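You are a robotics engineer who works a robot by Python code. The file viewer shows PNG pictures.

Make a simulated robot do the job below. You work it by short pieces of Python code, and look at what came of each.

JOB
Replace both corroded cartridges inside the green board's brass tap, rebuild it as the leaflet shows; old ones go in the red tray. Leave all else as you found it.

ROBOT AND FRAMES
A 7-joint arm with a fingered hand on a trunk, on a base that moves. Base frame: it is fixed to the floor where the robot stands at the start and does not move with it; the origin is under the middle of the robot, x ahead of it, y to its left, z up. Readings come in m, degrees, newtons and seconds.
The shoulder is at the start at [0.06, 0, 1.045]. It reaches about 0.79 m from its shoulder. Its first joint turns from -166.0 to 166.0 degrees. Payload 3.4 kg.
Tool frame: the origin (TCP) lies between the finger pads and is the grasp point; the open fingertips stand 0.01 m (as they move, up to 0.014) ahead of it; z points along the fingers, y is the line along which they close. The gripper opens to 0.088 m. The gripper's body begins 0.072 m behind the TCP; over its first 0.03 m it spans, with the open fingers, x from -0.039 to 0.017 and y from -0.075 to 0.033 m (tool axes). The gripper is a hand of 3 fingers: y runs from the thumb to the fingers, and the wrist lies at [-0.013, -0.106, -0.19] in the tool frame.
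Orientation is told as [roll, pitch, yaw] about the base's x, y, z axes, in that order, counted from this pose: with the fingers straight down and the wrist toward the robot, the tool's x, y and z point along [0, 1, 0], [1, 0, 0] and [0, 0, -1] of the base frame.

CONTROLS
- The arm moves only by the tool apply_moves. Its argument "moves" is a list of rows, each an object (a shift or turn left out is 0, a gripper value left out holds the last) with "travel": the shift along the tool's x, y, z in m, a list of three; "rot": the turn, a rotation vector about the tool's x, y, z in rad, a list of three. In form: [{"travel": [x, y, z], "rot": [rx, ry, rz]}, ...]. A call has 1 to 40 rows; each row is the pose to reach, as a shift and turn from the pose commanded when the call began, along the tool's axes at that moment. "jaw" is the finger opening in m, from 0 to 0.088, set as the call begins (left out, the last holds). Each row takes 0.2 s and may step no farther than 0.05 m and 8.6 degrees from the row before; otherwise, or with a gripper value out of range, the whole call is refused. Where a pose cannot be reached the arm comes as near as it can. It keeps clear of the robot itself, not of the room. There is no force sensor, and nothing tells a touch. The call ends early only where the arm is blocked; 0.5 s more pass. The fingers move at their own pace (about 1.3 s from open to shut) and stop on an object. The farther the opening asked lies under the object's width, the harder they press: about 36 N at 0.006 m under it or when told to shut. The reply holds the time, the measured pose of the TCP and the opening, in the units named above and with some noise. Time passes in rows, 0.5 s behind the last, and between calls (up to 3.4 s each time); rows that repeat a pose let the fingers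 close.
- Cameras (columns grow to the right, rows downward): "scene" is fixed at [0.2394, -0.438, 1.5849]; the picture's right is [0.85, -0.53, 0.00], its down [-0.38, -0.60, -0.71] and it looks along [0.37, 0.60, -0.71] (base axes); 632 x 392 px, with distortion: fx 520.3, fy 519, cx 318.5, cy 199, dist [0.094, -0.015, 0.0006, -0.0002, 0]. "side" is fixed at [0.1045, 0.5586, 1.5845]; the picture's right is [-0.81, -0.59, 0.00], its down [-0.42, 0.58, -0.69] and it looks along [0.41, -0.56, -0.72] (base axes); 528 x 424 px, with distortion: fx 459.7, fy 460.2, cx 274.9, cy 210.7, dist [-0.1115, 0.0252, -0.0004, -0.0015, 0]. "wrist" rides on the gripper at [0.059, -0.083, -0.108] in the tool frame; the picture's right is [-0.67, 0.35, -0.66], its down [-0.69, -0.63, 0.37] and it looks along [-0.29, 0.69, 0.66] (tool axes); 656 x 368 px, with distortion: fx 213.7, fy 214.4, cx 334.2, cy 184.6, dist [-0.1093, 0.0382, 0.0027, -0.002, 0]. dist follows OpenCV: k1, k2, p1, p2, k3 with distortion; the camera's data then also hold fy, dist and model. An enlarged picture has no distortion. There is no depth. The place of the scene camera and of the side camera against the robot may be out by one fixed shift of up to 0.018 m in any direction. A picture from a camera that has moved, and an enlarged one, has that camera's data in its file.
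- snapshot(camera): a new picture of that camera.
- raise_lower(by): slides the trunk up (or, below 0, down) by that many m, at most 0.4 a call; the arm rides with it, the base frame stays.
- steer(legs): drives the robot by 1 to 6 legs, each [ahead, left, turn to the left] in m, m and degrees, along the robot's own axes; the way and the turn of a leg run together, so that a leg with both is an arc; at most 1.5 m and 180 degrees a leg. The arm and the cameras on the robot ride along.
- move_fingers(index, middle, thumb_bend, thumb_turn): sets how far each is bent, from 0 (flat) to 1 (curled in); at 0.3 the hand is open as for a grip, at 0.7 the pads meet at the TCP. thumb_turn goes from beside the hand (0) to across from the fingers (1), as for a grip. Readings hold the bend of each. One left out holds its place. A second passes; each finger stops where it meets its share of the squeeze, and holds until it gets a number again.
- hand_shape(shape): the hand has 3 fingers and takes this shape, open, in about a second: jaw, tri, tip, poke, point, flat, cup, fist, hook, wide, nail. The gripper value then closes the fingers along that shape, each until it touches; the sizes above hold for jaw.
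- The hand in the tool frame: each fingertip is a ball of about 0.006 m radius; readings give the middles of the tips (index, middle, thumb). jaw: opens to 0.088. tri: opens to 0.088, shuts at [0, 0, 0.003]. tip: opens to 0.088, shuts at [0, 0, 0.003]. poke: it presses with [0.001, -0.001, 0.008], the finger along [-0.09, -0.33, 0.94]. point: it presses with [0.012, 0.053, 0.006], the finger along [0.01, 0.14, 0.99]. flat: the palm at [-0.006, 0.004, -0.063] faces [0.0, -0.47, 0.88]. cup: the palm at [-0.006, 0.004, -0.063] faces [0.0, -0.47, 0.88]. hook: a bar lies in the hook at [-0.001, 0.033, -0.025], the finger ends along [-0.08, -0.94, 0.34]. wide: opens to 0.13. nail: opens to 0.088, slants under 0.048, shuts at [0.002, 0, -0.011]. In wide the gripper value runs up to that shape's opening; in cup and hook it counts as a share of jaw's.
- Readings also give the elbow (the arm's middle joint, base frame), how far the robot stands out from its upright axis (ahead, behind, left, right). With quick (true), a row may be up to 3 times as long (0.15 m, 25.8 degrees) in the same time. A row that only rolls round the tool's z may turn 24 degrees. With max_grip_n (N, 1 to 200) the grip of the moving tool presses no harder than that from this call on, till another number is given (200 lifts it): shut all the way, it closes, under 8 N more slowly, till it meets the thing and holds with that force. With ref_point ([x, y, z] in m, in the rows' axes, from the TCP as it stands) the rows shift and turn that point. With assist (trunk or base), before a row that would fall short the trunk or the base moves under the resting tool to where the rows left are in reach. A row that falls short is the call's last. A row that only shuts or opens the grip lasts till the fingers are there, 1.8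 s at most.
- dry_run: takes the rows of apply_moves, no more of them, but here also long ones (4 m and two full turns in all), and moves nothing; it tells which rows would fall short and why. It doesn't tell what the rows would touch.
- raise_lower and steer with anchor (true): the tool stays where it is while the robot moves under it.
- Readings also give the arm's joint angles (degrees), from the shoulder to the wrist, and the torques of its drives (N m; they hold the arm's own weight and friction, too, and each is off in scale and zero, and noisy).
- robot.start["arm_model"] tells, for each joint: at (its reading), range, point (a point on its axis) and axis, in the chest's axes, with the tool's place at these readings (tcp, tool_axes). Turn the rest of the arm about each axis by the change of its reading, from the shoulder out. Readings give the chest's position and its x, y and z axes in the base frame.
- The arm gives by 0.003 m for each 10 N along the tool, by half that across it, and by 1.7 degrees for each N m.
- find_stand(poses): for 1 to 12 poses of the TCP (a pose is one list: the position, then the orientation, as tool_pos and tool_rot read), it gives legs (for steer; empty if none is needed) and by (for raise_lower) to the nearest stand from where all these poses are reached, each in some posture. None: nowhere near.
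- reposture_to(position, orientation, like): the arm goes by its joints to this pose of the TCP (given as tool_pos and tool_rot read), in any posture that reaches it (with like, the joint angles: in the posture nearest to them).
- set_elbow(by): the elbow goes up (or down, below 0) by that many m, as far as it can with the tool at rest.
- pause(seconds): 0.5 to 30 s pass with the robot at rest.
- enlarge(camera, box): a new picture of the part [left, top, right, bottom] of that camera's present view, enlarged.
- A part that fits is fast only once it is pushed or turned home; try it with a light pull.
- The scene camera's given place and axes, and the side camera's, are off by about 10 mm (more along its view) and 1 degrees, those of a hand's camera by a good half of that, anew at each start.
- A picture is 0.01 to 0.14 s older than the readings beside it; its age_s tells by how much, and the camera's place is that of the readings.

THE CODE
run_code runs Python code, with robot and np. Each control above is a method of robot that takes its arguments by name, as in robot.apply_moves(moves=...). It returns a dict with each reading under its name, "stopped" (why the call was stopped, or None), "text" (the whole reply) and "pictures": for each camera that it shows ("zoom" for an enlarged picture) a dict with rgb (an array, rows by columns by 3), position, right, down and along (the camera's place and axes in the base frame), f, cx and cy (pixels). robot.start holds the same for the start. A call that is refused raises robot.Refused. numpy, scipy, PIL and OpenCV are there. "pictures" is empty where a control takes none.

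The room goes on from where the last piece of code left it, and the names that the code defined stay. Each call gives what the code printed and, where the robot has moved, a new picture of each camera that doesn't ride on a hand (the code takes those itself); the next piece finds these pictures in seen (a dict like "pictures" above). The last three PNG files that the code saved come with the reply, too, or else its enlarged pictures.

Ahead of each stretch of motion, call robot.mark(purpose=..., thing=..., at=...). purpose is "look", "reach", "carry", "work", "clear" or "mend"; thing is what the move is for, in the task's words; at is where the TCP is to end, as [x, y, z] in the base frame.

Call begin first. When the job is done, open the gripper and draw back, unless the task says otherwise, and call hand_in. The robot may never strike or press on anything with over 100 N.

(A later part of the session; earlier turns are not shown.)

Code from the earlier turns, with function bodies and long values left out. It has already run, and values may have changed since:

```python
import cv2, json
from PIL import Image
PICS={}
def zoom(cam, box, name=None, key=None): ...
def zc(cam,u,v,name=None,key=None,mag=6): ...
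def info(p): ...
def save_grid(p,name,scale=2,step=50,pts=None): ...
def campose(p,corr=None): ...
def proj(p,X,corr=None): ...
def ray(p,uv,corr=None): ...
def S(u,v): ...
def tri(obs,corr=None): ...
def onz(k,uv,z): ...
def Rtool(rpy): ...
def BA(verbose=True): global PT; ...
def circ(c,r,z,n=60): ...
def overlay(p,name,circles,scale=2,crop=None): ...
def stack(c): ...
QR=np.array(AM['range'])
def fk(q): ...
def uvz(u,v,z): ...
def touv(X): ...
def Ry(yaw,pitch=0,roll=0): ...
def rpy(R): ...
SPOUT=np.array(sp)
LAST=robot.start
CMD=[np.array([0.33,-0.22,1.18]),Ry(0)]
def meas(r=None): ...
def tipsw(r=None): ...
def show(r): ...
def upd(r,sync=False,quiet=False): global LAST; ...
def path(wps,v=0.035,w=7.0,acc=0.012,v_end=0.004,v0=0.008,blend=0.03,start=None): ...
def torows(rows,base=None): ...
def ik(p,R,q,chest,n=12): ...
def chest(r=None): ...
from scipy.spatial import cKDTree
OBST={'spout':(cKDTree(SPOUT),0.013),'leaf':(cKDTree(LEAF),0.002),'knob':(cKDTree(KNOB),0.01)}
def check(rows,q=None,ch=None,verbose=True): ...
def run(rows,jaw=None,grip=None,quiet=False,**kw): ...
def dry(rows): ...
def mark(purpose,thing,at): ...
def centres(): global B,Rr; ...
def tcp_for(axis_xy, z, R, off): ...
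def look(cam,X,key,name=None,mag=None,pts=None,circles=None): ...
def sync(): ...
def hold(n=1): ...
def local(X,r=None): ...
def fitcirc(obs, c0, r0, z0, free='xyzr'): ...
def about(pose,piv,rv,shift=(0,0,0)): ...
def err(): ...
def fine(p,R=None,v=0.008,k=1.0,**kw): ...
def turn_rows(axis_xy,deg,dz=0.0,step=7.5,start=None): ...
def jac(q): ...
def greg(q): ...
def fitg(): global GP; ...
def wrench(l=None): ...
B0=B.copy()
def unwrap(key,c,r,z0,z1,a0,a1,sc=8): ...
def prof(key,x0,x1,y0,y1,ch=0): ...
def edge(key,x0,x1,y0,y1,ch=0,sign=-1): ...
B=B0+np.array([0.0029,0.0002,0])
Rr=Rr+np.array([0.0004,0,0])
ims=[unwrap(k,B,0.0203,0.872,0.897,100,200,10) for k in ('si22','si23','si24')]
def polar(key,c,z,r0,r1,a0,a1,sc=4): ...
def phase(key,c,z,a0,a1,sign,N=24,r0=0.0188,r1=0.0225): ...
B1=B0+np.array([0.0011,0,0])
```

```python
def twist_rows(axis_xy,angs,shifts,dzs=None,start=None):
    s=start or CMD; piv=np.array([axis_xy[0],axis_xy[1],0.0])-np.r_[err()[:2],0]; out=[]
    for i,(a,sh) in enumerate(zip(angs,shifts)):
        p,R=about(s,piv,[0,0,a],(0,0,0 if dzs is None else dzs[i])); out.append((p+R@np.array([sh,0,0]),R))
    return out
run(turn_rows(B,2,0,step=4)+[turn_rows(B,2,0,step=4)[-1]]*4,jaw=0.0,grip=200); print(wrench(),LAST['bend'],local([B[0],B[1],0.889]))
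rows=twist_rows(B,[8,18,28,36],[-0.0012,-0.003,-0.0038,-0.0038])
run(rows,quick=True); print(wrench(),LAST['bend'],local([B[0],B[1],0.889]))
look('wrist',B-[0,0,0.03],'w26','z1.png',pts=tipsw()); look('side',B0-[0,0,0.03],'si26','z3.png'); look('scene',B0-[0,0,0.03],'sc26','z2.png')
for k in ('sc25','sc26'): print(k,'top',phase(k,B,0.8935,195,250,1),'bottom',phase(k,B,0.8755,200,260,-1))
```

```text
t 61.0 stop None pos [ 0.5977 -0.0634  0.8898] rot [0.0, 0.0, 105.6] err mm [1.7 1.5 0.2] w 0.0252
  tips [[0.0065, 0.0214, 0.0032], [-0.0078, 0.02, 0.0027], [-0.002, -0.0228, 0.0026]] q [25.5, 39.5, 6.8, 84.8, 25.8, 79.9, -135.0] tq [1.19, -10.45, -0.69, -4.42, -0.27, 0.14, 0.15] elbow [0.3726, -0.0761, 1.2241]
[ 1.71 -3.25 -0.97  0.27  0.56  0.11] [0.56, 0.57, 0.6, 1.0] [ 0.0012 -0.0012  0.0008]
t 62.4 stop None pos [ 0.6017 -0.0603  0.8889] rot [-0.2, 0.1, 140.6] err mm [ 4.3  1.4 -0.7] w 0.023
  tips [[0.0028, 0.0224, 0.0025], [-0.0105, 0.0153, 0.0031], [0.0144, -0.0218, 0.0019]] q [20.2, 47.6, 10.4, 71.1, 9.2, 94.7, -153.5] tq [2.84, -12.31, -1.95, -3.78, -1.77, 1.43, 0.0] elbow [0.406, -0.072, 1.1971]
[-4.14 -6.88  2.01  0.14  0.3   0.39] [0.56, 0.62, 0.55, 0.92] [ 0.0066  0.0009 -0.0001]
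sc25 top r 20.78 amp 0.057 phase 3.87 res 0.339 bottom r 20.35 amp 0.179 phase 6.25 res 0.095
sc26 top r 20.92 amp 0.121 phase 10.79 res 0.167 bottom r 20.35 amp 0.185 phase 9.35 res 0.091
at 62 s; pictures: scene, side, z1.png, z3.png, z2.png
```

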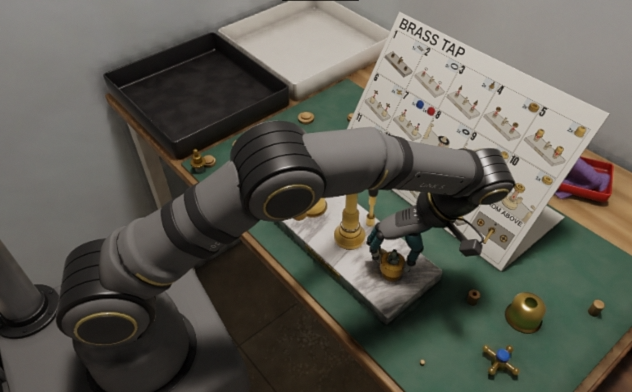

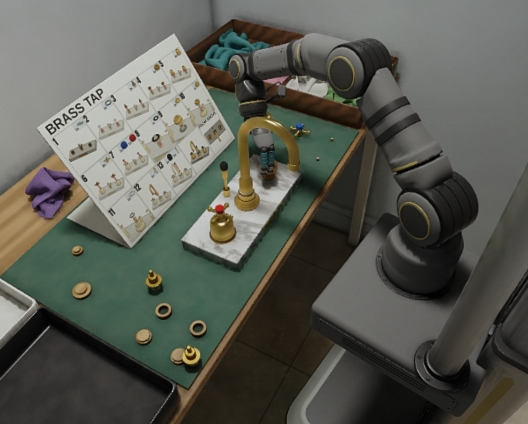

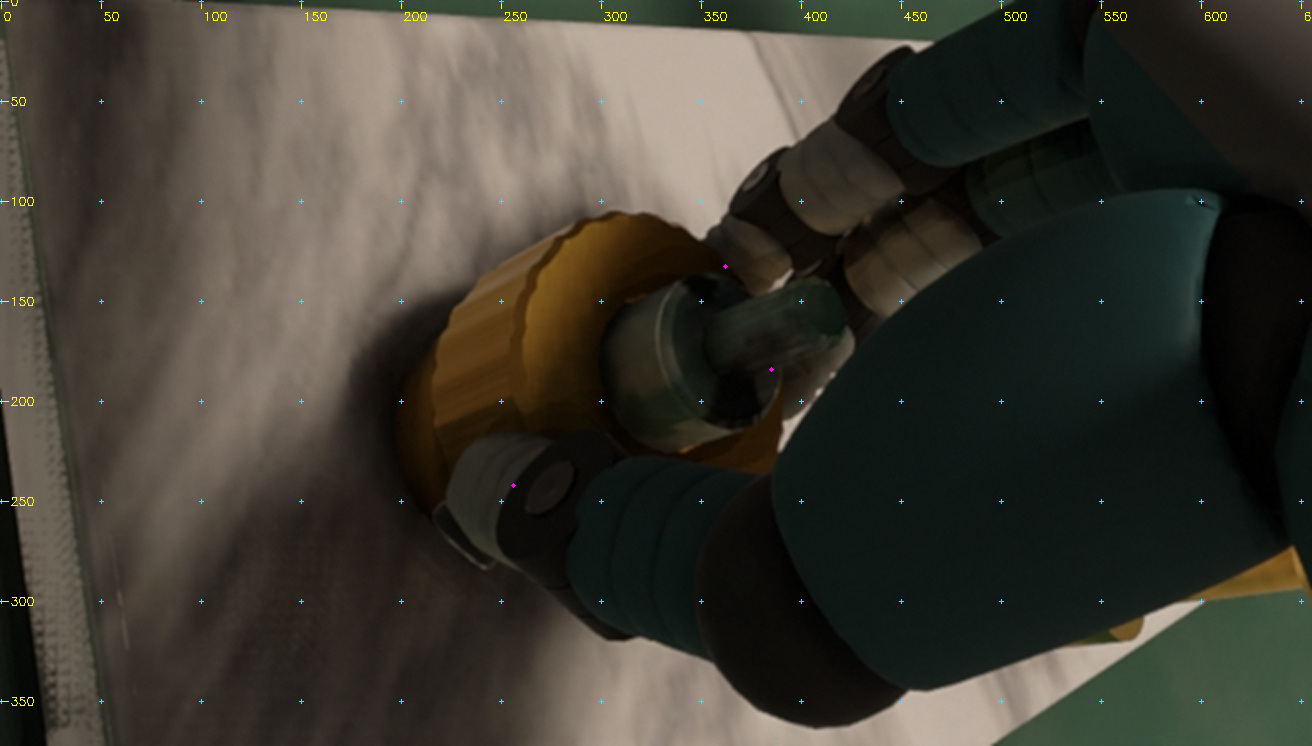

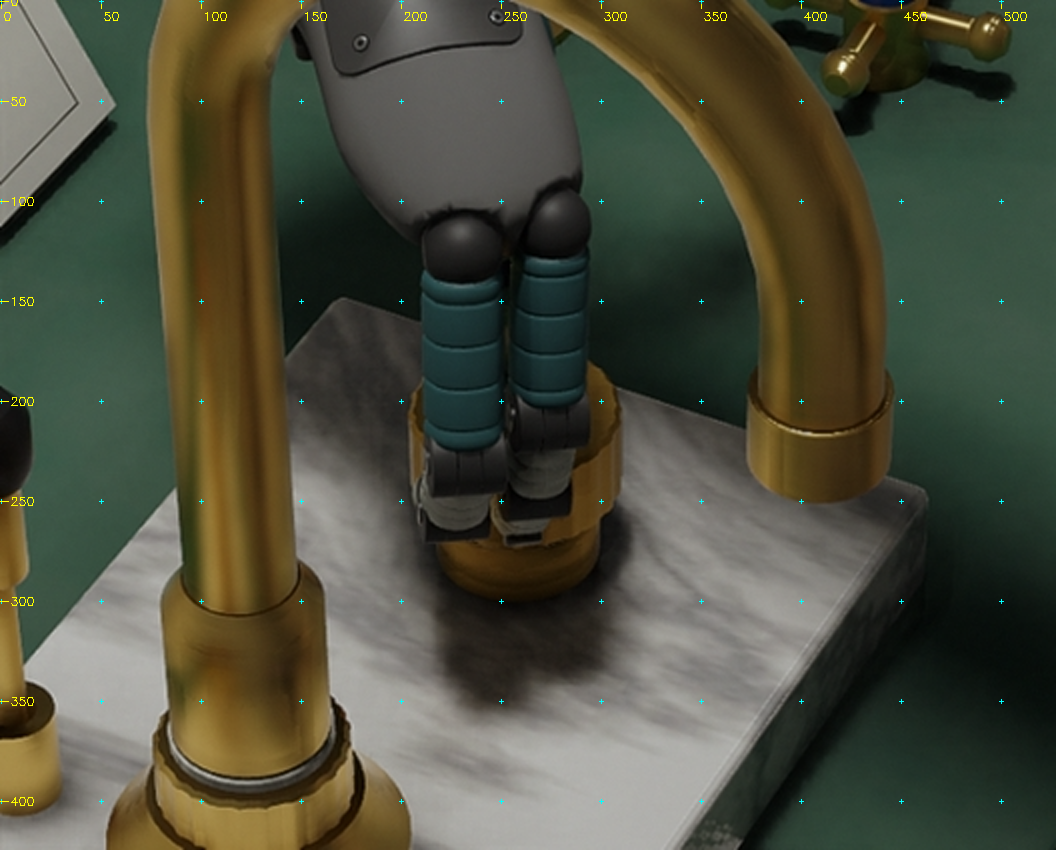

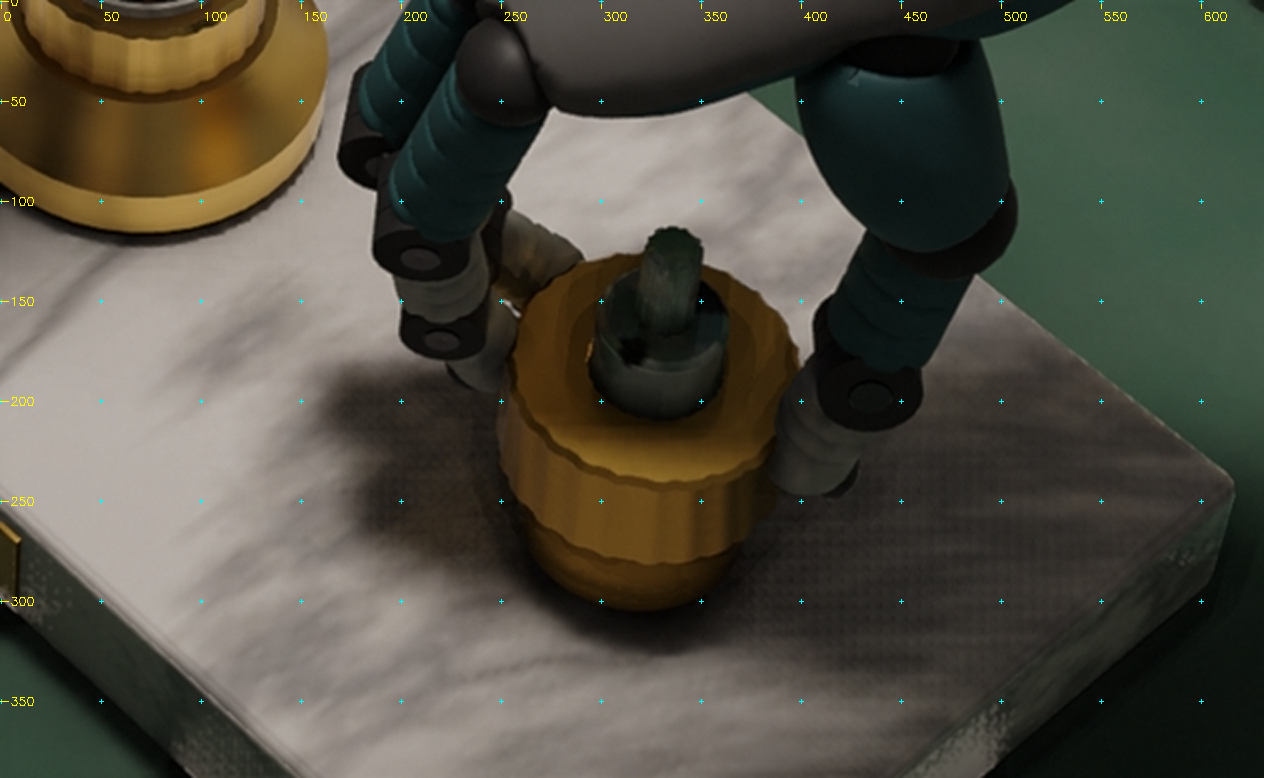

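```python
def Rt(yaw,phi):
    ps=np.radians(yaw+90); f=np.radians(phi)
    z=np.array([np.sin(f)*np.cos(ps),np.sin(f)*np.sin(ps),-np.cos(f)]); y=np.array([np.sin(ps),-np.cos(ps),0]); return np.c_[np.cross(y,z),y,z]
def tilt_pose(c,yaw,phi,z=0.888,ahead=0.0005):
    ps=np.radians(yaw+90); return (np.array([c[0]-ahead*np.cos(ps),c[1]-ahead*np.sin(ps),z]),Rt(yaw,phi))
print(np.abs(Rt(30,0)-Ry(30)).max())
def ease(n):
    w=np.ones(n); w[0]=w[-1]=0.5; return np.cumsum(w)/w.sum()
def swing(c,y0,f0,y1,f1,z0=0.889,z1=0.888,step=7.8):
    n=int(np.ceil(np.hypot(y1-y0,f1-f0)/step))+1
    return [tilt_pose(c,y0+(y1-y0)*t,f0+(f1-f0)*t,z0+(z1-z0)*t) for t in ease(n)]
y_now=rpy(CMD[1])[2]
for y1 in (-35,-20,-5):
    rows=swing(B,y_now,0,y1,55); print('start',y1); q=np.array(LAST['joint angles'])
    for k in range(0,len(rows),4): q,_,_=check(rows[k:k+4],q=q)
    st=swing(B,y1,55,60,55)
    for k in range(0,len(st),4): q,_,_=check(st[k:k+4],q=q)
rows=swing(B,y_now,0,-20,55); dry(rows+swing(B,-20,55,55,55))
```

```text
1.6653345369377348e-16
start -35
rows 4 clear {'spout': (0.031, 3, 3), 'leaf': (0.127, 0, 8), 'knob': (0.05, 3, 3)} ikerr 0.0001 q [  21.   46.    7.   74.   18.   91. -133.] elbow [ 0.4005 -0.0717  1.1996]
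rows 4 clear {'spout': (0.031, 0, 3), 'leaf': (0.138, 0, 8), 'knob': (0.042, 2, 3)} ikerr 0.0 q [  23.   45.    3.   77.   29.   85. -110.] elbow [ 0.3944 -0.0791  1.2037]
rows 4 clear {'spout': (0.04, 0, 1), 'leaf': (0.128, 3, 1), 'knob': (0.044, 0, 1)} ikerr 0.0 q [ 26.  42.  -0.  86.  41.  78. -93.] elbow [ 0.38   -0.0874  1.2156]
rows 4 clear {'spout': (0.059, 0, 1), 'leaf': (0.121, 3, 1), 'knob': (0.055, 0, 1)} ikerr 0.0 q [ 31.  36.  -1. 100.  56.  67. -82.] elbow [ 0.3561 -0.0918  1.2355]
rows 4 clear {'spout': (0.077, 0, 0), 'leaf': (0.121, 0, 1), 'knob': (0.075, 0, 1)} ikerr 0.0 q [ 36.  28.   0. 119.  80.  55. -81.] elbow [ 0.3266 -0.0891  1.2572]
rows 4 clear {'spout': (0.045, 3, 9), 'leaf': (0.126, 0, 1), 'knob': (0.09, 0, 0)} ikerr 0.0 q [ 38.  23.   4. 138. 120.  50. -96.] elbow [ 0.3069 -0.0783  1.2717]
rows 1 clear {'spout': (0.04, 0, 9), 'leaf': (0.139, 0, 1), 'knob': (0.09, 0, 0)} ikerr 0.0 q [ 38.  22.   5. 140. 126.  50. -98.] elbow [ 0.3067 -0.0762  1.2725]
rows 4 clear {'spout': (0.047, 0, 9), 'leaf': (0.126, 3, 1), 'knob': (0.09, 0, 0)} ikerr 0.0 q [ 41.  32.   3. 121.  88.  59. -82.] elbow [ 0.3281 -0.1059  1.2484]
rows 4 clear {'spout': (0.077, 0, 0), 'leaf': (0.118, 3, 1), 'knob': (0.08, 3, 1)} ikerr 0.0 q [ 37.  45.   1.  95.  62.  77. -73.] elbow [ 0.3685 -0.1246  1.2036]
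rows 4 clear {'spout': (0.066, 3, 1), 'leaf': (0.108, 3, 5), 'knob': (0.06, 3, 1)} ikerr 0.0 q [ 31.  61.   3.  65.  45.  98. -70.] elbow [ 0.4117 -0.1231  1.1413]
rows 2 clear {'spout': (0.058, 1, 1), 'leaf': (0.1, 1, 5), 'knob': (0.053, 1, 1)} ikerr 0.0 q [ 28.  68.   3.  52.  40. 107. -71.] elbow [ 0.4266 -0.1159  1.1121]
start -20
rows 4 clear {'spout': (0.031, 3, 3), 'leaf': (0.126, 0, 8), 'knob': (0.05, 3, 3)} ikerr 0.0001 q [  21.   47.    6.   73.   18.   91. -132.] elbow [ 0.4021 -0.0711  1.1979]
rows 4 clear {'spout': (0.031, 0, 3), 'leaf': (0.135, 0, 8), 'knob': (0.042, 2, 3)} ikerr 0.0 q [  23.   46.    3.   75.   28.   87. -109.] elbow [ 0.398  -0.0793  1.1991]
rows 4 clear {'spout': (0.04, 0, 1), 'leaf': (0.127, 3, 1), 'knob': (0.044, 0, 1)} ikerr 0.0 q [ 26.  44.  -0.  83.  41.  80. -91.] elbow [ 0.385  -0.0899  1.2089]
rows 4 clear {'spout': (0.06, 0, 1), 'leaf': (0.12, 3, 1), 'knob': (0.056, 0, 1)} ikerr 0.0 q [ 31.  38.  -1.  98.  56.  70. -80.] elbow [ 0.3616 -0.0971  1.2282]
rows 4 clear {'spout': (0.077, 0, 0), 'leaf': (0.12, 0, 1), 'knob': (0.076, 0, 1)} ikerr 0.0 q [ 37.  31.   0. 117.  80.  58. -80.] elbow [ 0.3324 -0.0976  1.2498]
rows 3 clear {'spout': (0.07, 2, 9), 'leaf': (0.126, 0, 1), 'knob': (0.09, 0, 0)} ikerr 0.0 q [ 40.  27.   3. 130. 102.  54. -88.] elbow [ 0.3179 -0.0944  1.2598]
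rows 4 clear {'spout': (0.075, 0, 2), 'leaf': (0.121, 3, 1), 'knob': (0.089, 3, 1)} ikerr 0.0 q [ 39.  38.   1. 108.  73.  68. -76.] elbow [ 0.3485 -0.1165  1.2278]
rows 4 clear {'spout': (0.075, 3, 1), 'leaf': (0.115, 3, 3), 'knob': (0.07, 3, 1)} ikerr 0.0 q [ 34.  53.   1.  80.  53.  87. -71.] elbow [ 0.3912 -0.1257  1.1746]
rows 4 clear {'spout': (0.058, 3, 1), 'leaf': (0.1, 3, 5), 'knob': (0.053, 3, 1)} ikerr 0.0 q [ 28.  68.   3.  52.  40. 107. -71.] elbow [ 0.427  -0.1152  1.1121]
start -5
rows 4 clear {'spout': (0.031, 3, 3), 'leaf': (0.126, 0, 8), 'knob': (0.05, 3, 3)} ikerr 0.0001 q [  21.   47.    6.   72.   17.   92. -132.] elbow [ 0.4039 -0.0702  1.1959]
rows 4 clear {'spout': (0.031, 0, 3), 'leaf': (0.131, 0, 8), 'knob': (0.042, 3, 3)} ikerr 0.0 q [  22.   48.    3.   73.   27.   90. -110.] elbow [ 0.4028 -0.0785  1.1932]
rows 4 clear {'spout': (0.039, 0, 1), 'leaf': (0.128, 3, 1), 'knob': (0.044, 0, 3)} ikerr 0.0 q [ 26.  47.   0.  79.  39.  84. -91.] elbow [ 0.3931 -0.091   1.1987]
rows 4 clear {'spout': (0.057, 0, 1), 'leaf': (0.12, 3, 1), 'knob': (0.054, 0, 1)} ikerr 0.0 q [ 31.  42.  -1.  92.  53.  75. -80.] elbow [ 0.3728 -0.1019  1.215 ]
rows 4 clear {'spout': (0.077, 0, 0), 'leaf': (0.119, 0, 1), 'knob': (0.073, 0, 1)} ikerr 0.0 q [ 37.  36.  -0. 110.  73.  65. -78.] elbow [ 0.3455 -0.1073  1.2356]
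rows 2 clear {'spout': (0.077, 0, 0), 'leaf': (0.123, 0, 1), 'knob': (0.09, 0, 0)} ikerr 0.0 q [ 39.  34.   1. 118.  83.  62. -80.] elbow [ 0.3357 -0.1079  1.2423]
rows 4 clear {'spout': (0.077, 0, 0), 'leaf': (0.118, 3, 1), 'knob': (0.079, 3, 1)} ikerr 0.0 q [ 36.  45.   0.  95.  62.  77. -73.] elbow [ 0.3709 -0.1224  1.2029]
rows 4 clear {'spout': (0.066, 3, 1), 'leaf': (0.108, 3, 5), 'knob': (0.06, 3, 1)} ikerr 0.0 q [ 30.  61.   2.  65.  46.  98. -71.] elbow [ 0.4129 -0.1212  1.1411]
rows 2 clear {'spout': (0.058, 1, 1), 'leaf': (0.1, 1, 5), 'knob': (0.053, 1, 1)} ikerr 0.0 q [ 27.  68.   2.  52.  41. 107. -71.] elbow [ 0.4274 -0.1144  1.1122]
dry: every row is in reach
fingertips at the last pose, as now bent (base frame): [[0.608, -0.045, 0.889], [0.61, -0.055, 0.877], [0.578, -0.078, 0.898]]
at 62 s; pictures: scene, side
```

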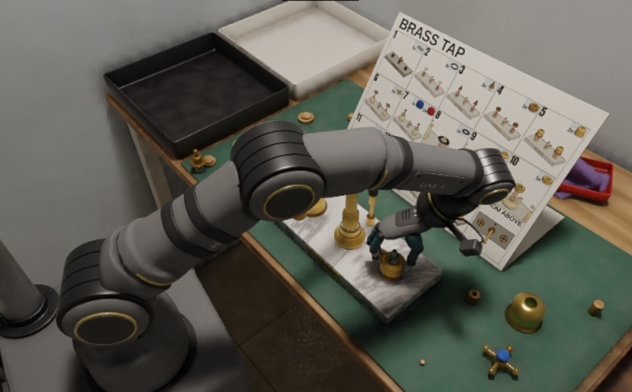

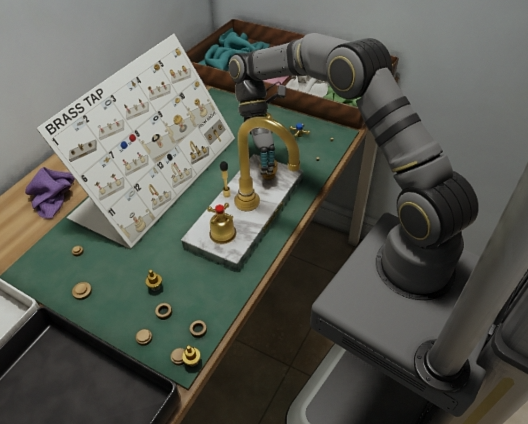

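```python
mark('mend','blue side nut: slanted grip for more torque',tilt_pose(B,-25,55)[0])
run(hold(),jaw=0.062)
OFF=np.array([0.0013,0.0005,-0.0004])
rows=[(p-OFF,R) for p,R in swing(B,y_now,0,-25,55)]
run(rows); print(tipsw())
look('wrist',B-[0,0,0.03],'w27','z1.png',pts=tipsw(),circles=[circ(B,0.0207,0.8935)]); look('side',B0-[0,0,0.03],'si27','z2.png',pts=tipsw(),circles=[circ(B,0.0207,0.8935)]); look('scene',B0-[0,0,0.03],'sc27')
print('bottom',phase('si27',B,0.8755,110,160,-1))
```

```text
t 64.0 stop None pos [ 0.5997 -0.062   0.8908] rot [0.1, 0.3, 141.3] err mm [ 2.3 -0.3  1.2] w 0.0626
  tips [[0.0052, 0.0374, 0.0027], [-0.0084, 0.0375, 0.0029], [0.0015, -0.0384, 0.0034]] q [20.2, 47.6, 10.3, 71.0, 8.7, 95.0, -154.0] tq [0.12, -12.6, 0.76, -4.38, 0.11, 0.38, 0.04] elbow [0.4039, -0.0697, 1.1957]
t 69.3 stop None pos [ 0.5952 -0.0663  0.8892] rot [55.1, 0.0, -24.6] err mm [-0.1 -0.5  0.8] w 0.0633
  tips [[0.0052, 0.0374, 0.0027], [-0.0084, 0.0375, 0.0029], [-0.0003, -0.0379, 0.0029]] q [39.9, 26.1, 3.5, 132.9, 108.4, 52.6, -90.8] tq [0.18, -8.72, 0.52, -2.48, 0.22, 0.52, 0.05] elbow [0.3138, -0.0916, 1.2649]
[[ 0.6314 -0.0772  0.8919]
 [ 0.6283 -0.0841  0.8807]
 [ 0.5617 -0.0485  0.8873]]
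bottom r 20.01 amp 0.224 phase 13.70 res 0.103
at 69 s; pictures: scene, side, z1.png, z2.png
```

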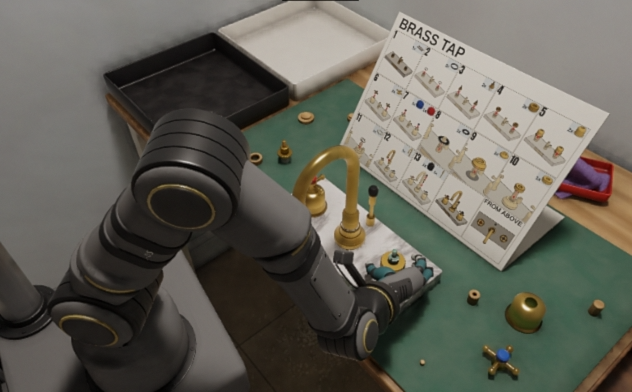

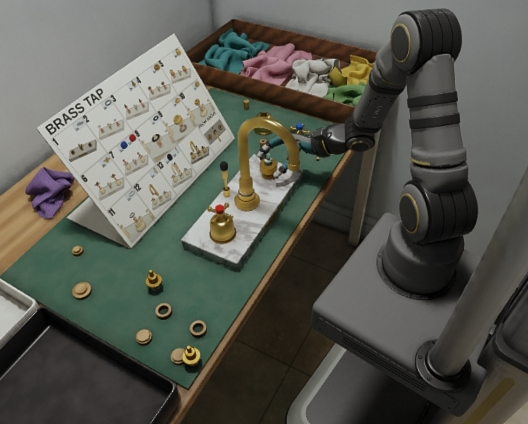

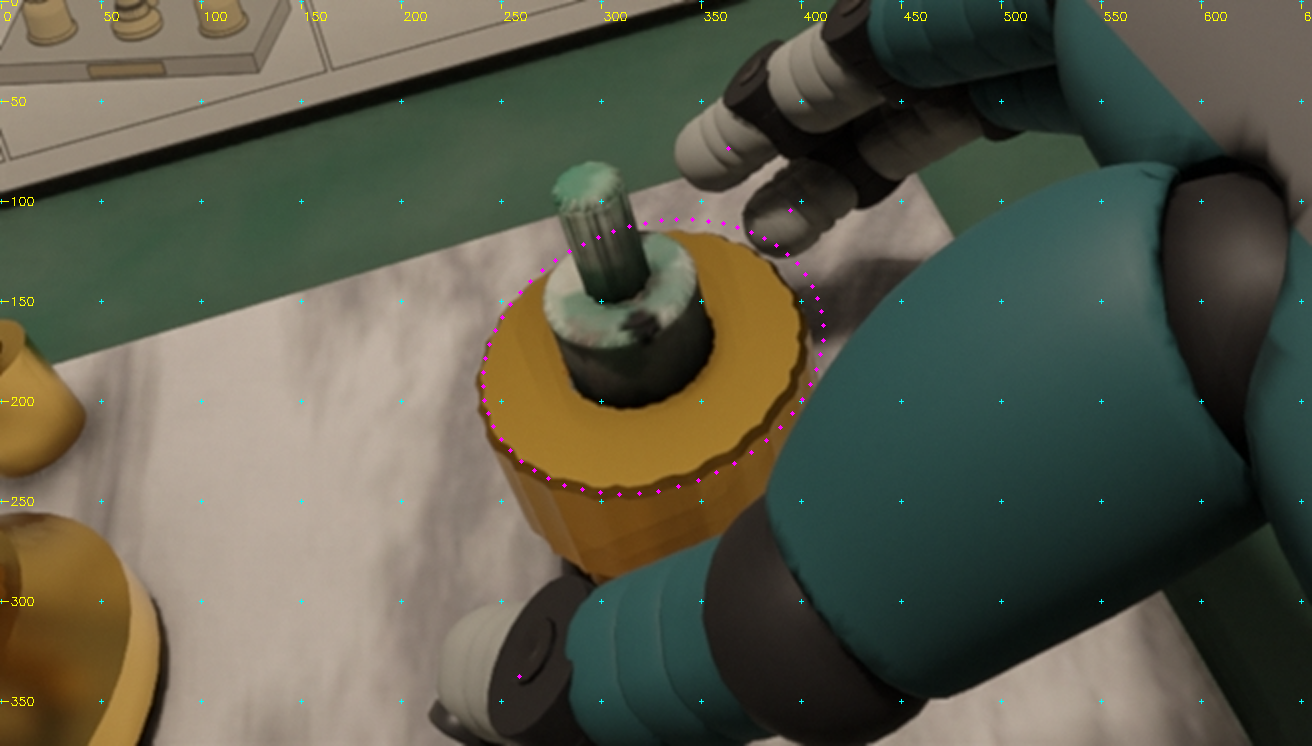

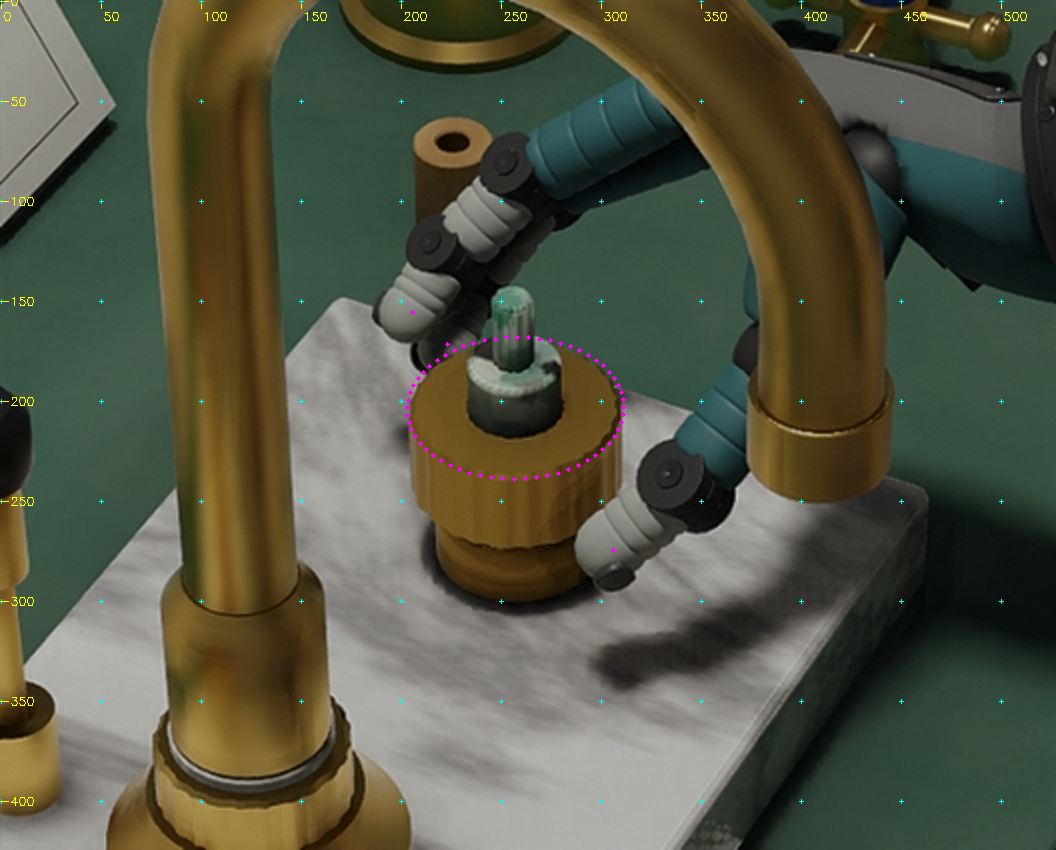

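```python
fine(tilt_pose(B,-25,55,0.8877)[0],v=0.003,jaw=0.0,grip=200)
run(hold(4)); print(wrench(),LAST['bend'],tipsw()-B*[1,1,0])
mark('work','blue side nut: unscrew',CMD[0])
run(twist_rows(B,[4,12,20,28,33],[0]*5)); print(wrench(),LAST['bend'],tipsw()-B*[1,1,0])
look('wrist',B-[0,0,0.03],'w28','z1.png',pts=tipsw()); look('side',B0-[0,0,0.03],'si28','z2.png'); look('scene',B0-[0,0,0.03],'sc28','z3.png')
for k in ('si27','si28'): print(k,'bottom',phase(k,B,0.8755,100,145,-1),edge(k,490,530,535,556),edge(k,500,530,590,612))
```

```text
t 70.1 stop None pos [ 0.5975 -0.0659  0.8876] rot [55.2, 0.0, -24.6] err mm [ 0.7 -1.1  0.7] w 0.0472
  tips [[0.0054, 0.0279, 0.0036], [-0.0088, 0.028, 0.0032], [-0.0002, -0.0312, 0.003]] q [39.7, 26.5, 3.7, 132.7, 108.8, 52.4, -91.0] tq [0.25, -8.21, 0.25, -2.72, 0.16, 0.59, 0.0] elbow [0.3141, -0.093, 1.2631]
t 71.5 stop None pos [ 0.5988 -0.0653  0.8875] rot [55.2, -0.2, -24.3] err mm [ 2.  -0.5  0.6] w 0.0255
  tips [[0.0028, 0.0211, 0.0036], [-0.0096, 0.0215, 0.003], [-0.0004, -0.0246, 0.0036]] q [39.7, 26.5, 3.7, 132.6, 108.7, 52.5, -91.0] tq [0.83, -7.45, -0.59, -2.44, 0.09, 0.03, 0.01] elbow [0.3141, -0.093, 1.2631]
[-1.71 -2.21 -1.69  0.44  0.03  0.21] [0.56, 0.56, 0.57, 1.0] [[ 0.0231 -0.005   0.8878]
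 [ 0.0203 -0.012   0.878 ]
 [-0.0193  0.0122  0.885 ]]
t 73.3 stop None pos [ 0.5967 -0.0624  0.8864] rot [54.8, -0.3, 8.4] err mm [ 0.   1.3 -0.5] w 0.0244
  tips [[0.0052, 0.0193, 0.0024], [-0.0096, 0.0209, 0.0033], [0.0012, -0.0234, 0.0031]] q [38.0, 40.1, 1.0, 105.5, 71.2, 68.9, -75.9] tq [2.6, -11.08, -1.56, -3.57, 0.13, -0.29, -0.06] elbow [0.3531, -0.1193, 1.2223]
[-3.03 -4.1   0.32 -0.14  0.15 -0.33] [0.58, 0.56, 0.55, 1.0] [[ 0.0182  0.0102  0.8894]
 [ 0.021   0.0027  0.8768]
 [-0.0238  0.0022  0.8855]]
si27 bottom r 20.02 amp 0.210 phase 12.67 res 0.124 547.32 601.19
si28 bottom r 19.89 amp 0.214 phase 8.13 res 0.116 546.67 601.14
at 73 s; pictures: scene, side, z1.png, z2.png, z3.png
```

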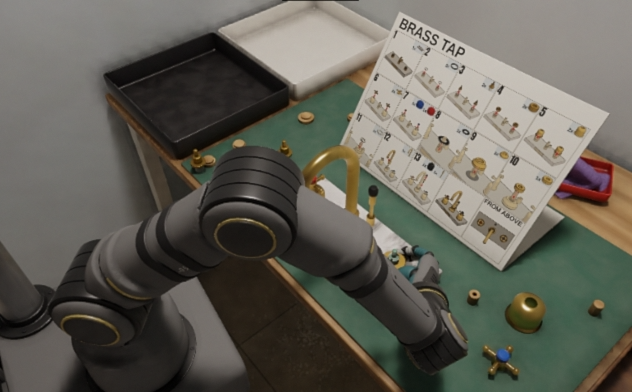

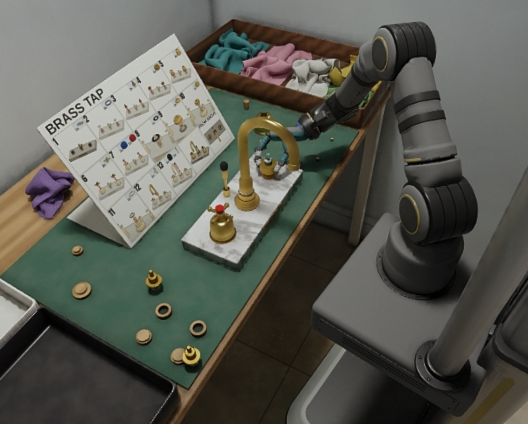

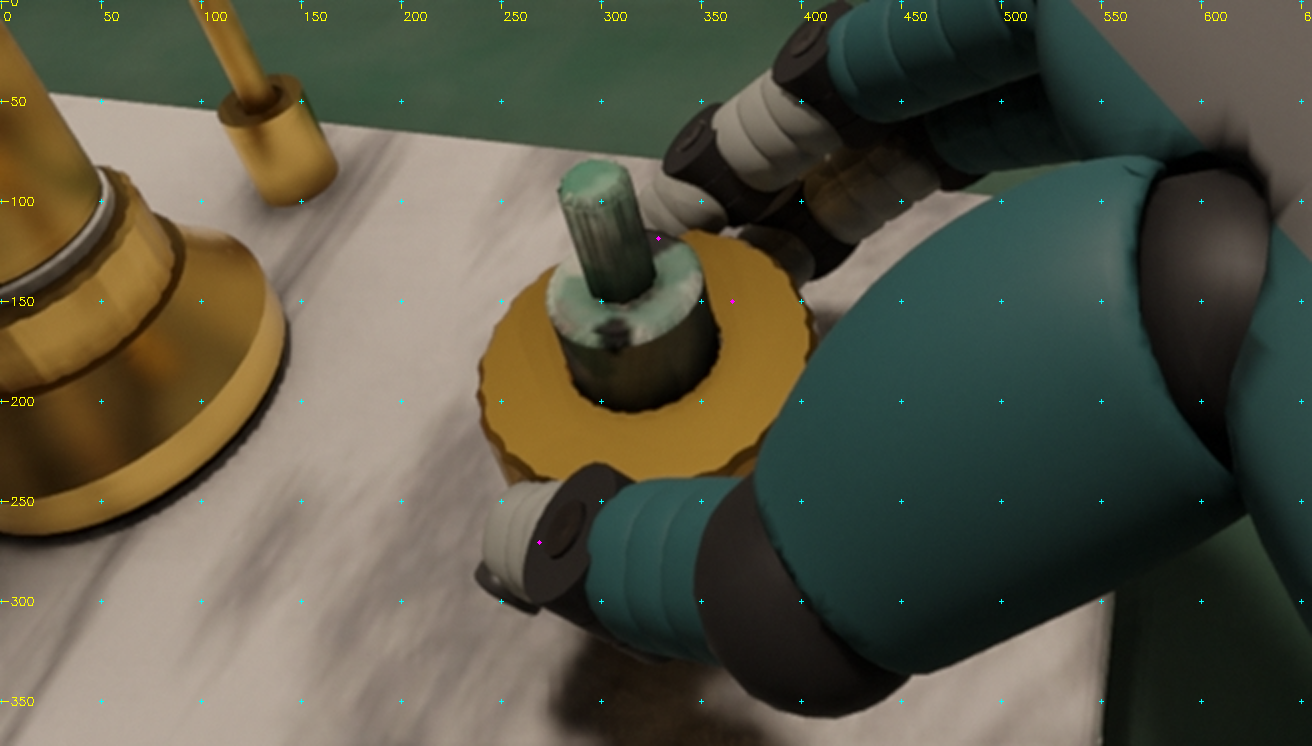

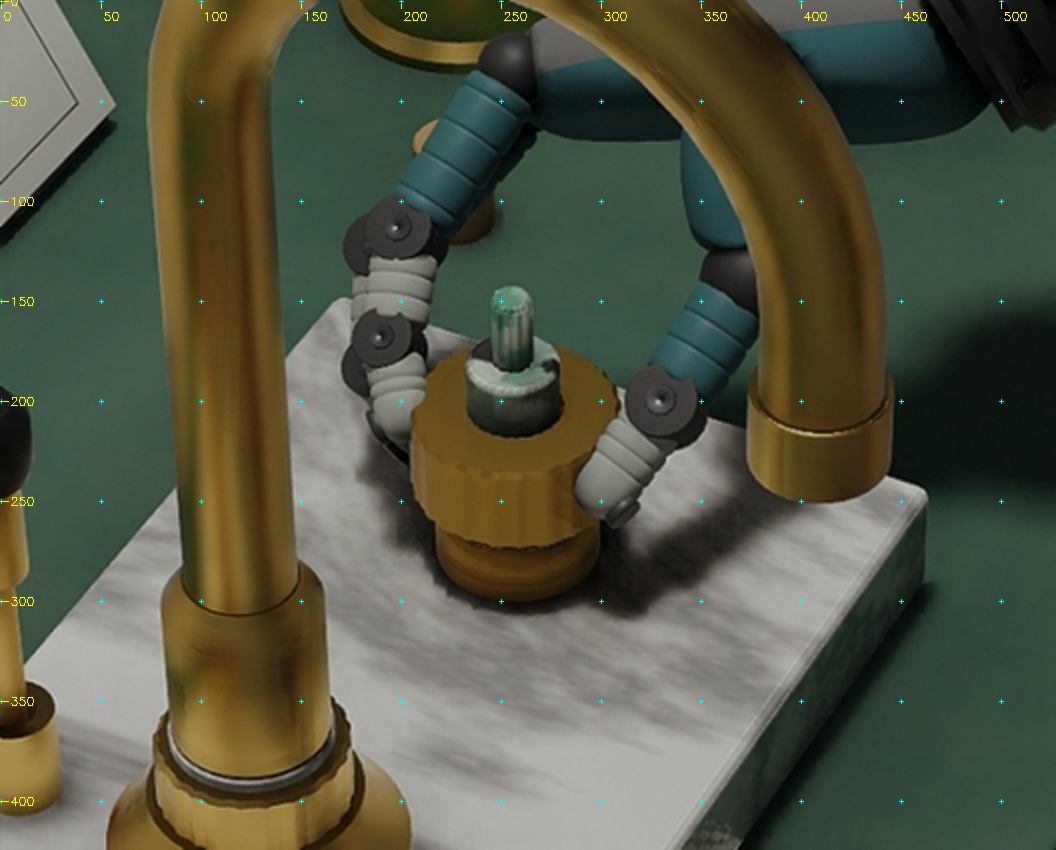

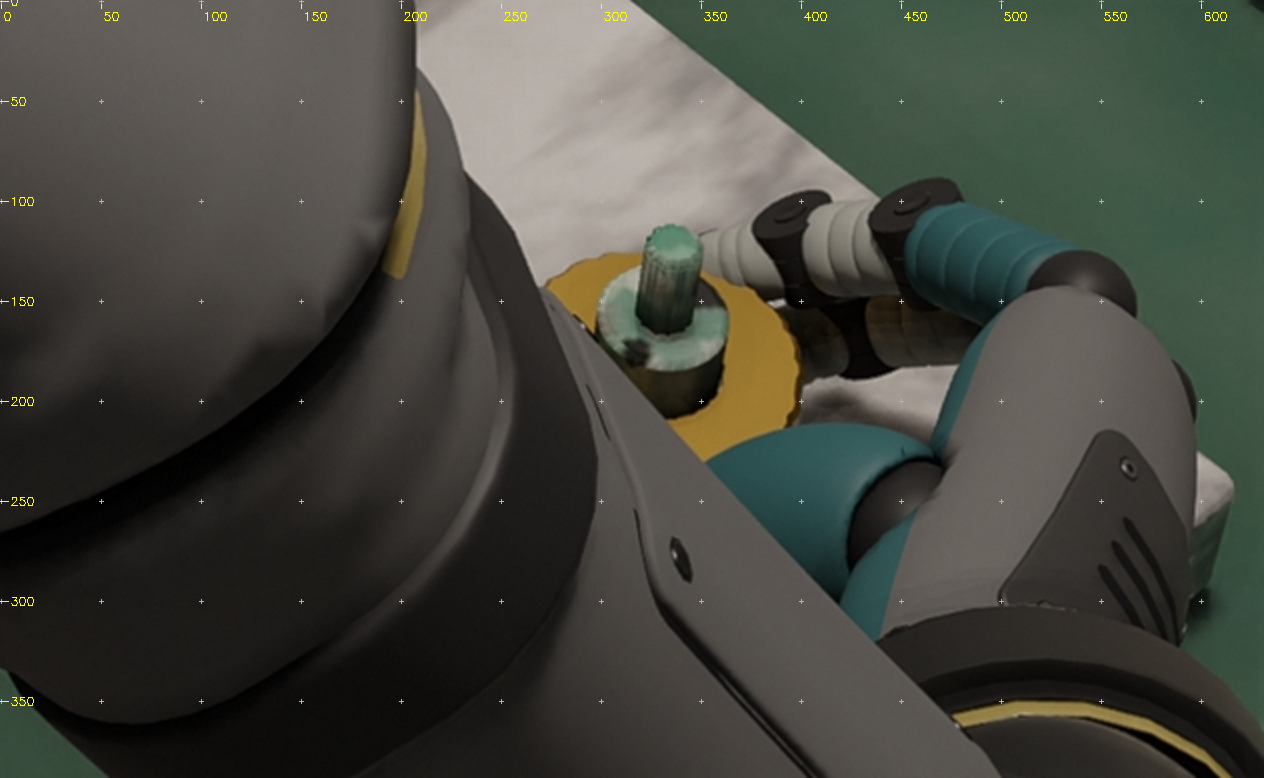

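```python
a=list(np.array(ease(7))*48)
run(twist_rows(B,a,[0]*7,dzs=list(np.array(ease(7))*0.002)),grip=18); print(wrench(),LAST['bend'],tipsw()-B*[1,1,0])
look('wrist',B-[0,0,0.03],'w29','z1.png',pts=tipsw()); look('side',B0-[0,0,0.03],'si29','z2.png')
for k in ('si27','si28','si29'): print(k,'bottom',phase(k,B,0.8755,110,150,-1),edge(k,505,540,530,556),edge(k,500,530,590,612))
```

```text
t 75.3 stop None pos [ 0.5956 -0.0627  0.8886] rot [55.0, 0.0, 56.1] err mm [ 0.7  1.9 -0.3] w 0.0285
  tips [[0.0062, 0.0191, 0.0032], [-0.0088, 0.0233, 0.0043], [-0.001, -0.024, 0.0016]] q [28.8, 65.0, 2.8, 57.5, 41.9, 103.4, -70.7] tq [2.85, -14.74, -0.68, -5.64, 0.11, 0.08, 0.0] elbow [0.419, -0.1205, 1.124]
[ 2.59 -6.68  1.44 -0.04  0.29  0.02] [0.57, 0.54, 0.57, 1.0] [[ 0.0043  0.0215  0.8918]
 [ 0.013   0.0207  0.8789]
 [-0.0152 -0.0173  0.8869]]
si27 bottom r 20.03 amp 0.229 phase 13.40 res 0.102 546.82 601.19
si28 bottom r 19.97 amp 0.205 phase 8.25 res 0.099 546.23 601.14
si29 bottom r 19.69 amp 0.164 phase 14.49 res 0.084 546.23 600.94
at 75 s; pictures: scene, side, z1.png, z2.png
```

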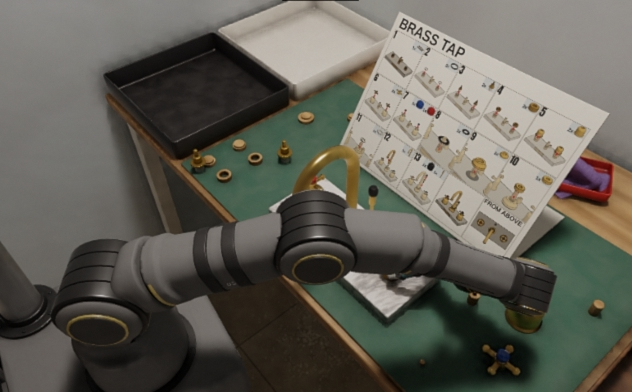

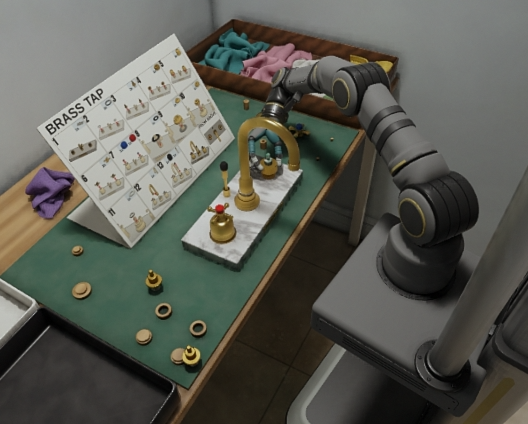

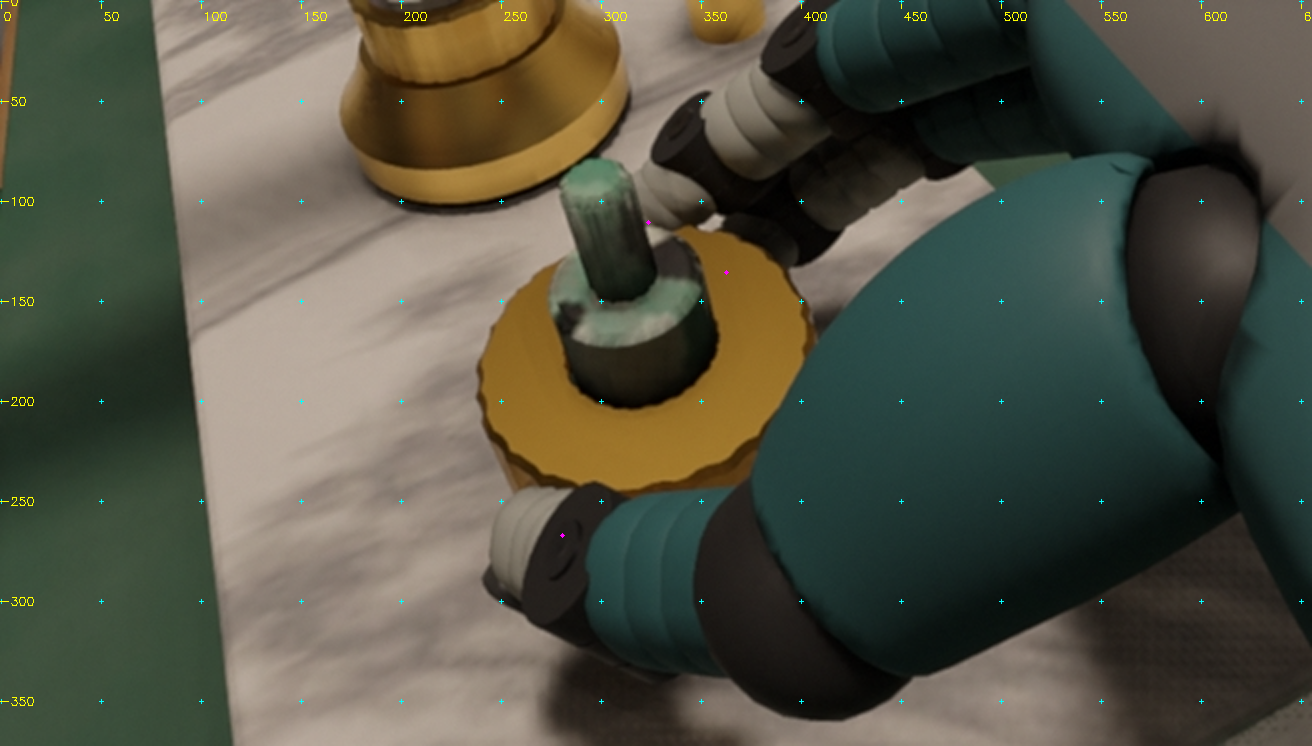

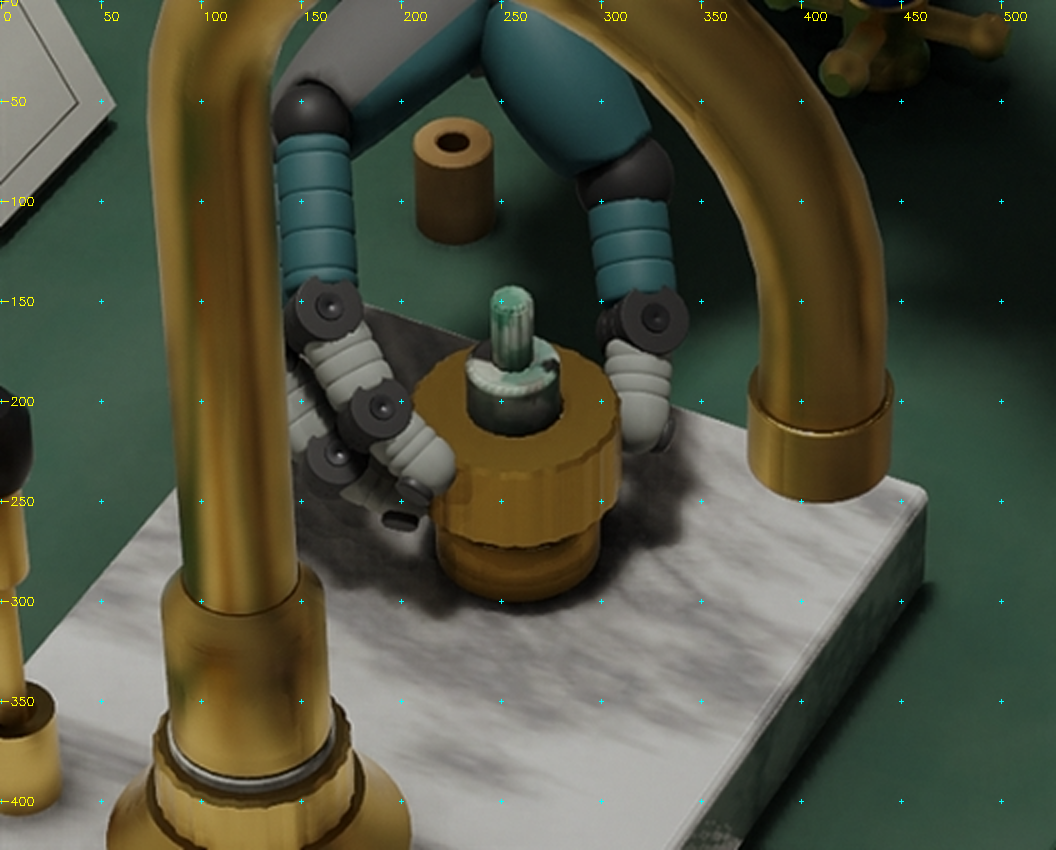

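```python
SPOUT=SPOUT+np.array([0.0016,0.0001,0]); OBST['spout']=(cKDTree(SPOUT),0.013)
def scan(c,phi,ys,q):
    out=[]
    for y in ys:
        q,best,e=check([tilt_pose(c,y,phi)],q=q,verbose=False)
        out.append((y,best['spout'][0],best['leaf'][0],round(e,4),np.round(q).astype(int)))
    return out
qb=np.array([28.8,31.0,5.9,98.8,36.7,65.2,-123.8])
for phi in (0,10,20,30):
    a=scan(B,phi,np.arange(80,-50,-5),qb)[::-1]+scan(B,phi,np.arange(85,200,5),qb)
    ok=[x for x in a if x[1]>0.012 and x[2]>0.02 and x[3]<0.001 and np.all(x[4]>QR[:,0]+4) and np.all(x[4]<QR[:,1]-4)]
    print('blue',phi,ok[0],ok[-1],len(ok))
qr=np.array([-25,15,0,115,-30,40,10.])
for phi in (0,10,20,30,55):
    a=scan(Rr,phi,np.arange(-60,-220,-5),qr)[::-1]+scan(Rr,phi,np.arange(-55,60,5),qr)
    ok=[x for x in a if x[1]>0.012 and x[2]>0.02 and x[3]<0.001 and np.all(x[4]>QR[:,0]+4) and np.all(x[4]<QR[:,1]-4)]
    print('red',phi,ok[0],ok[-1],len(ok))
```

```text
blue 0 (np.int64(20), 0.016, 0.125, np.float64(0.0), array([ 26,  14,   5, 126,  64,  25, -97])) (np.int64(160), 0.044, 0.109, np.float64(0.0), array([  17,   49,   12,   69,   -1,   99, -166])) 29
blue 10 (np.int64(5), 0.014, 0.124, np.float64(0.0), array([ 26,  14,   3, 127,  70,  24, -86])) (np.int64(170), 0.014, 0.093, np.float64(0.0), array([  11,   50,   11,   68,  -11,  101, -166])) 34
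blue 20 (np.int64(-35), 0.015, 0.136, np.float64(0.0001), array([   7,    8,   -8,  137,  153,    8, -125])) (np.int64(145), 0.017, 0.075, np.float64(0.0), array([  11,   57,    8,   58,   -2,  106, -142])) 35
blue 30 (np.int64(-40), 0.013, 0.14, np.float64(0.0001), array([  21,    9,    3,  141,  153,   17, -118])) (np.int64(110), 0.03, 0.071, np.float64(0.0), array([  16,   63,    6,   49,   13,  110, -112])) 30
red 0 (np.int64(-150), 0.06, 0.1, np.float64(0.0), array([-39,  47, -22,  76,   9,  97, 166])) (np.int64(10), 0.014, 0.128, np.float64(0.0002), array([-41,   7, -20, 135, -69,   5,  79])) 33
red 10 (np.int64(-135), 0.055, 0.114, np.float64(0.0), array([-44,  43, -19,  83,  -6,  89, 167])) (np.int64(-10), 0.02, 0.13, np.float64(0.0001), array([-46,   7, -23, 137, -86,  10, 120])) 26
red 20 (np.int64(-110), 0.043, 0.151, np.float64(0.0), array([-53,  34, -18, 100, -25,  73, 166])) (np.int64(-25), 0.025, 0.136, np.float64(0.0002), array([ -55,    6,  -30,  141, -106,   14,  160])) 18
Traceback (most recent call last):
  File "code52", line 18, in <module>
    print('red',phi,ok[0],ok[-1],len(ok))
                    ~~^^^
IndexError: list index out of range
at 75 s; pictures: none, as the robot has not moved
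```

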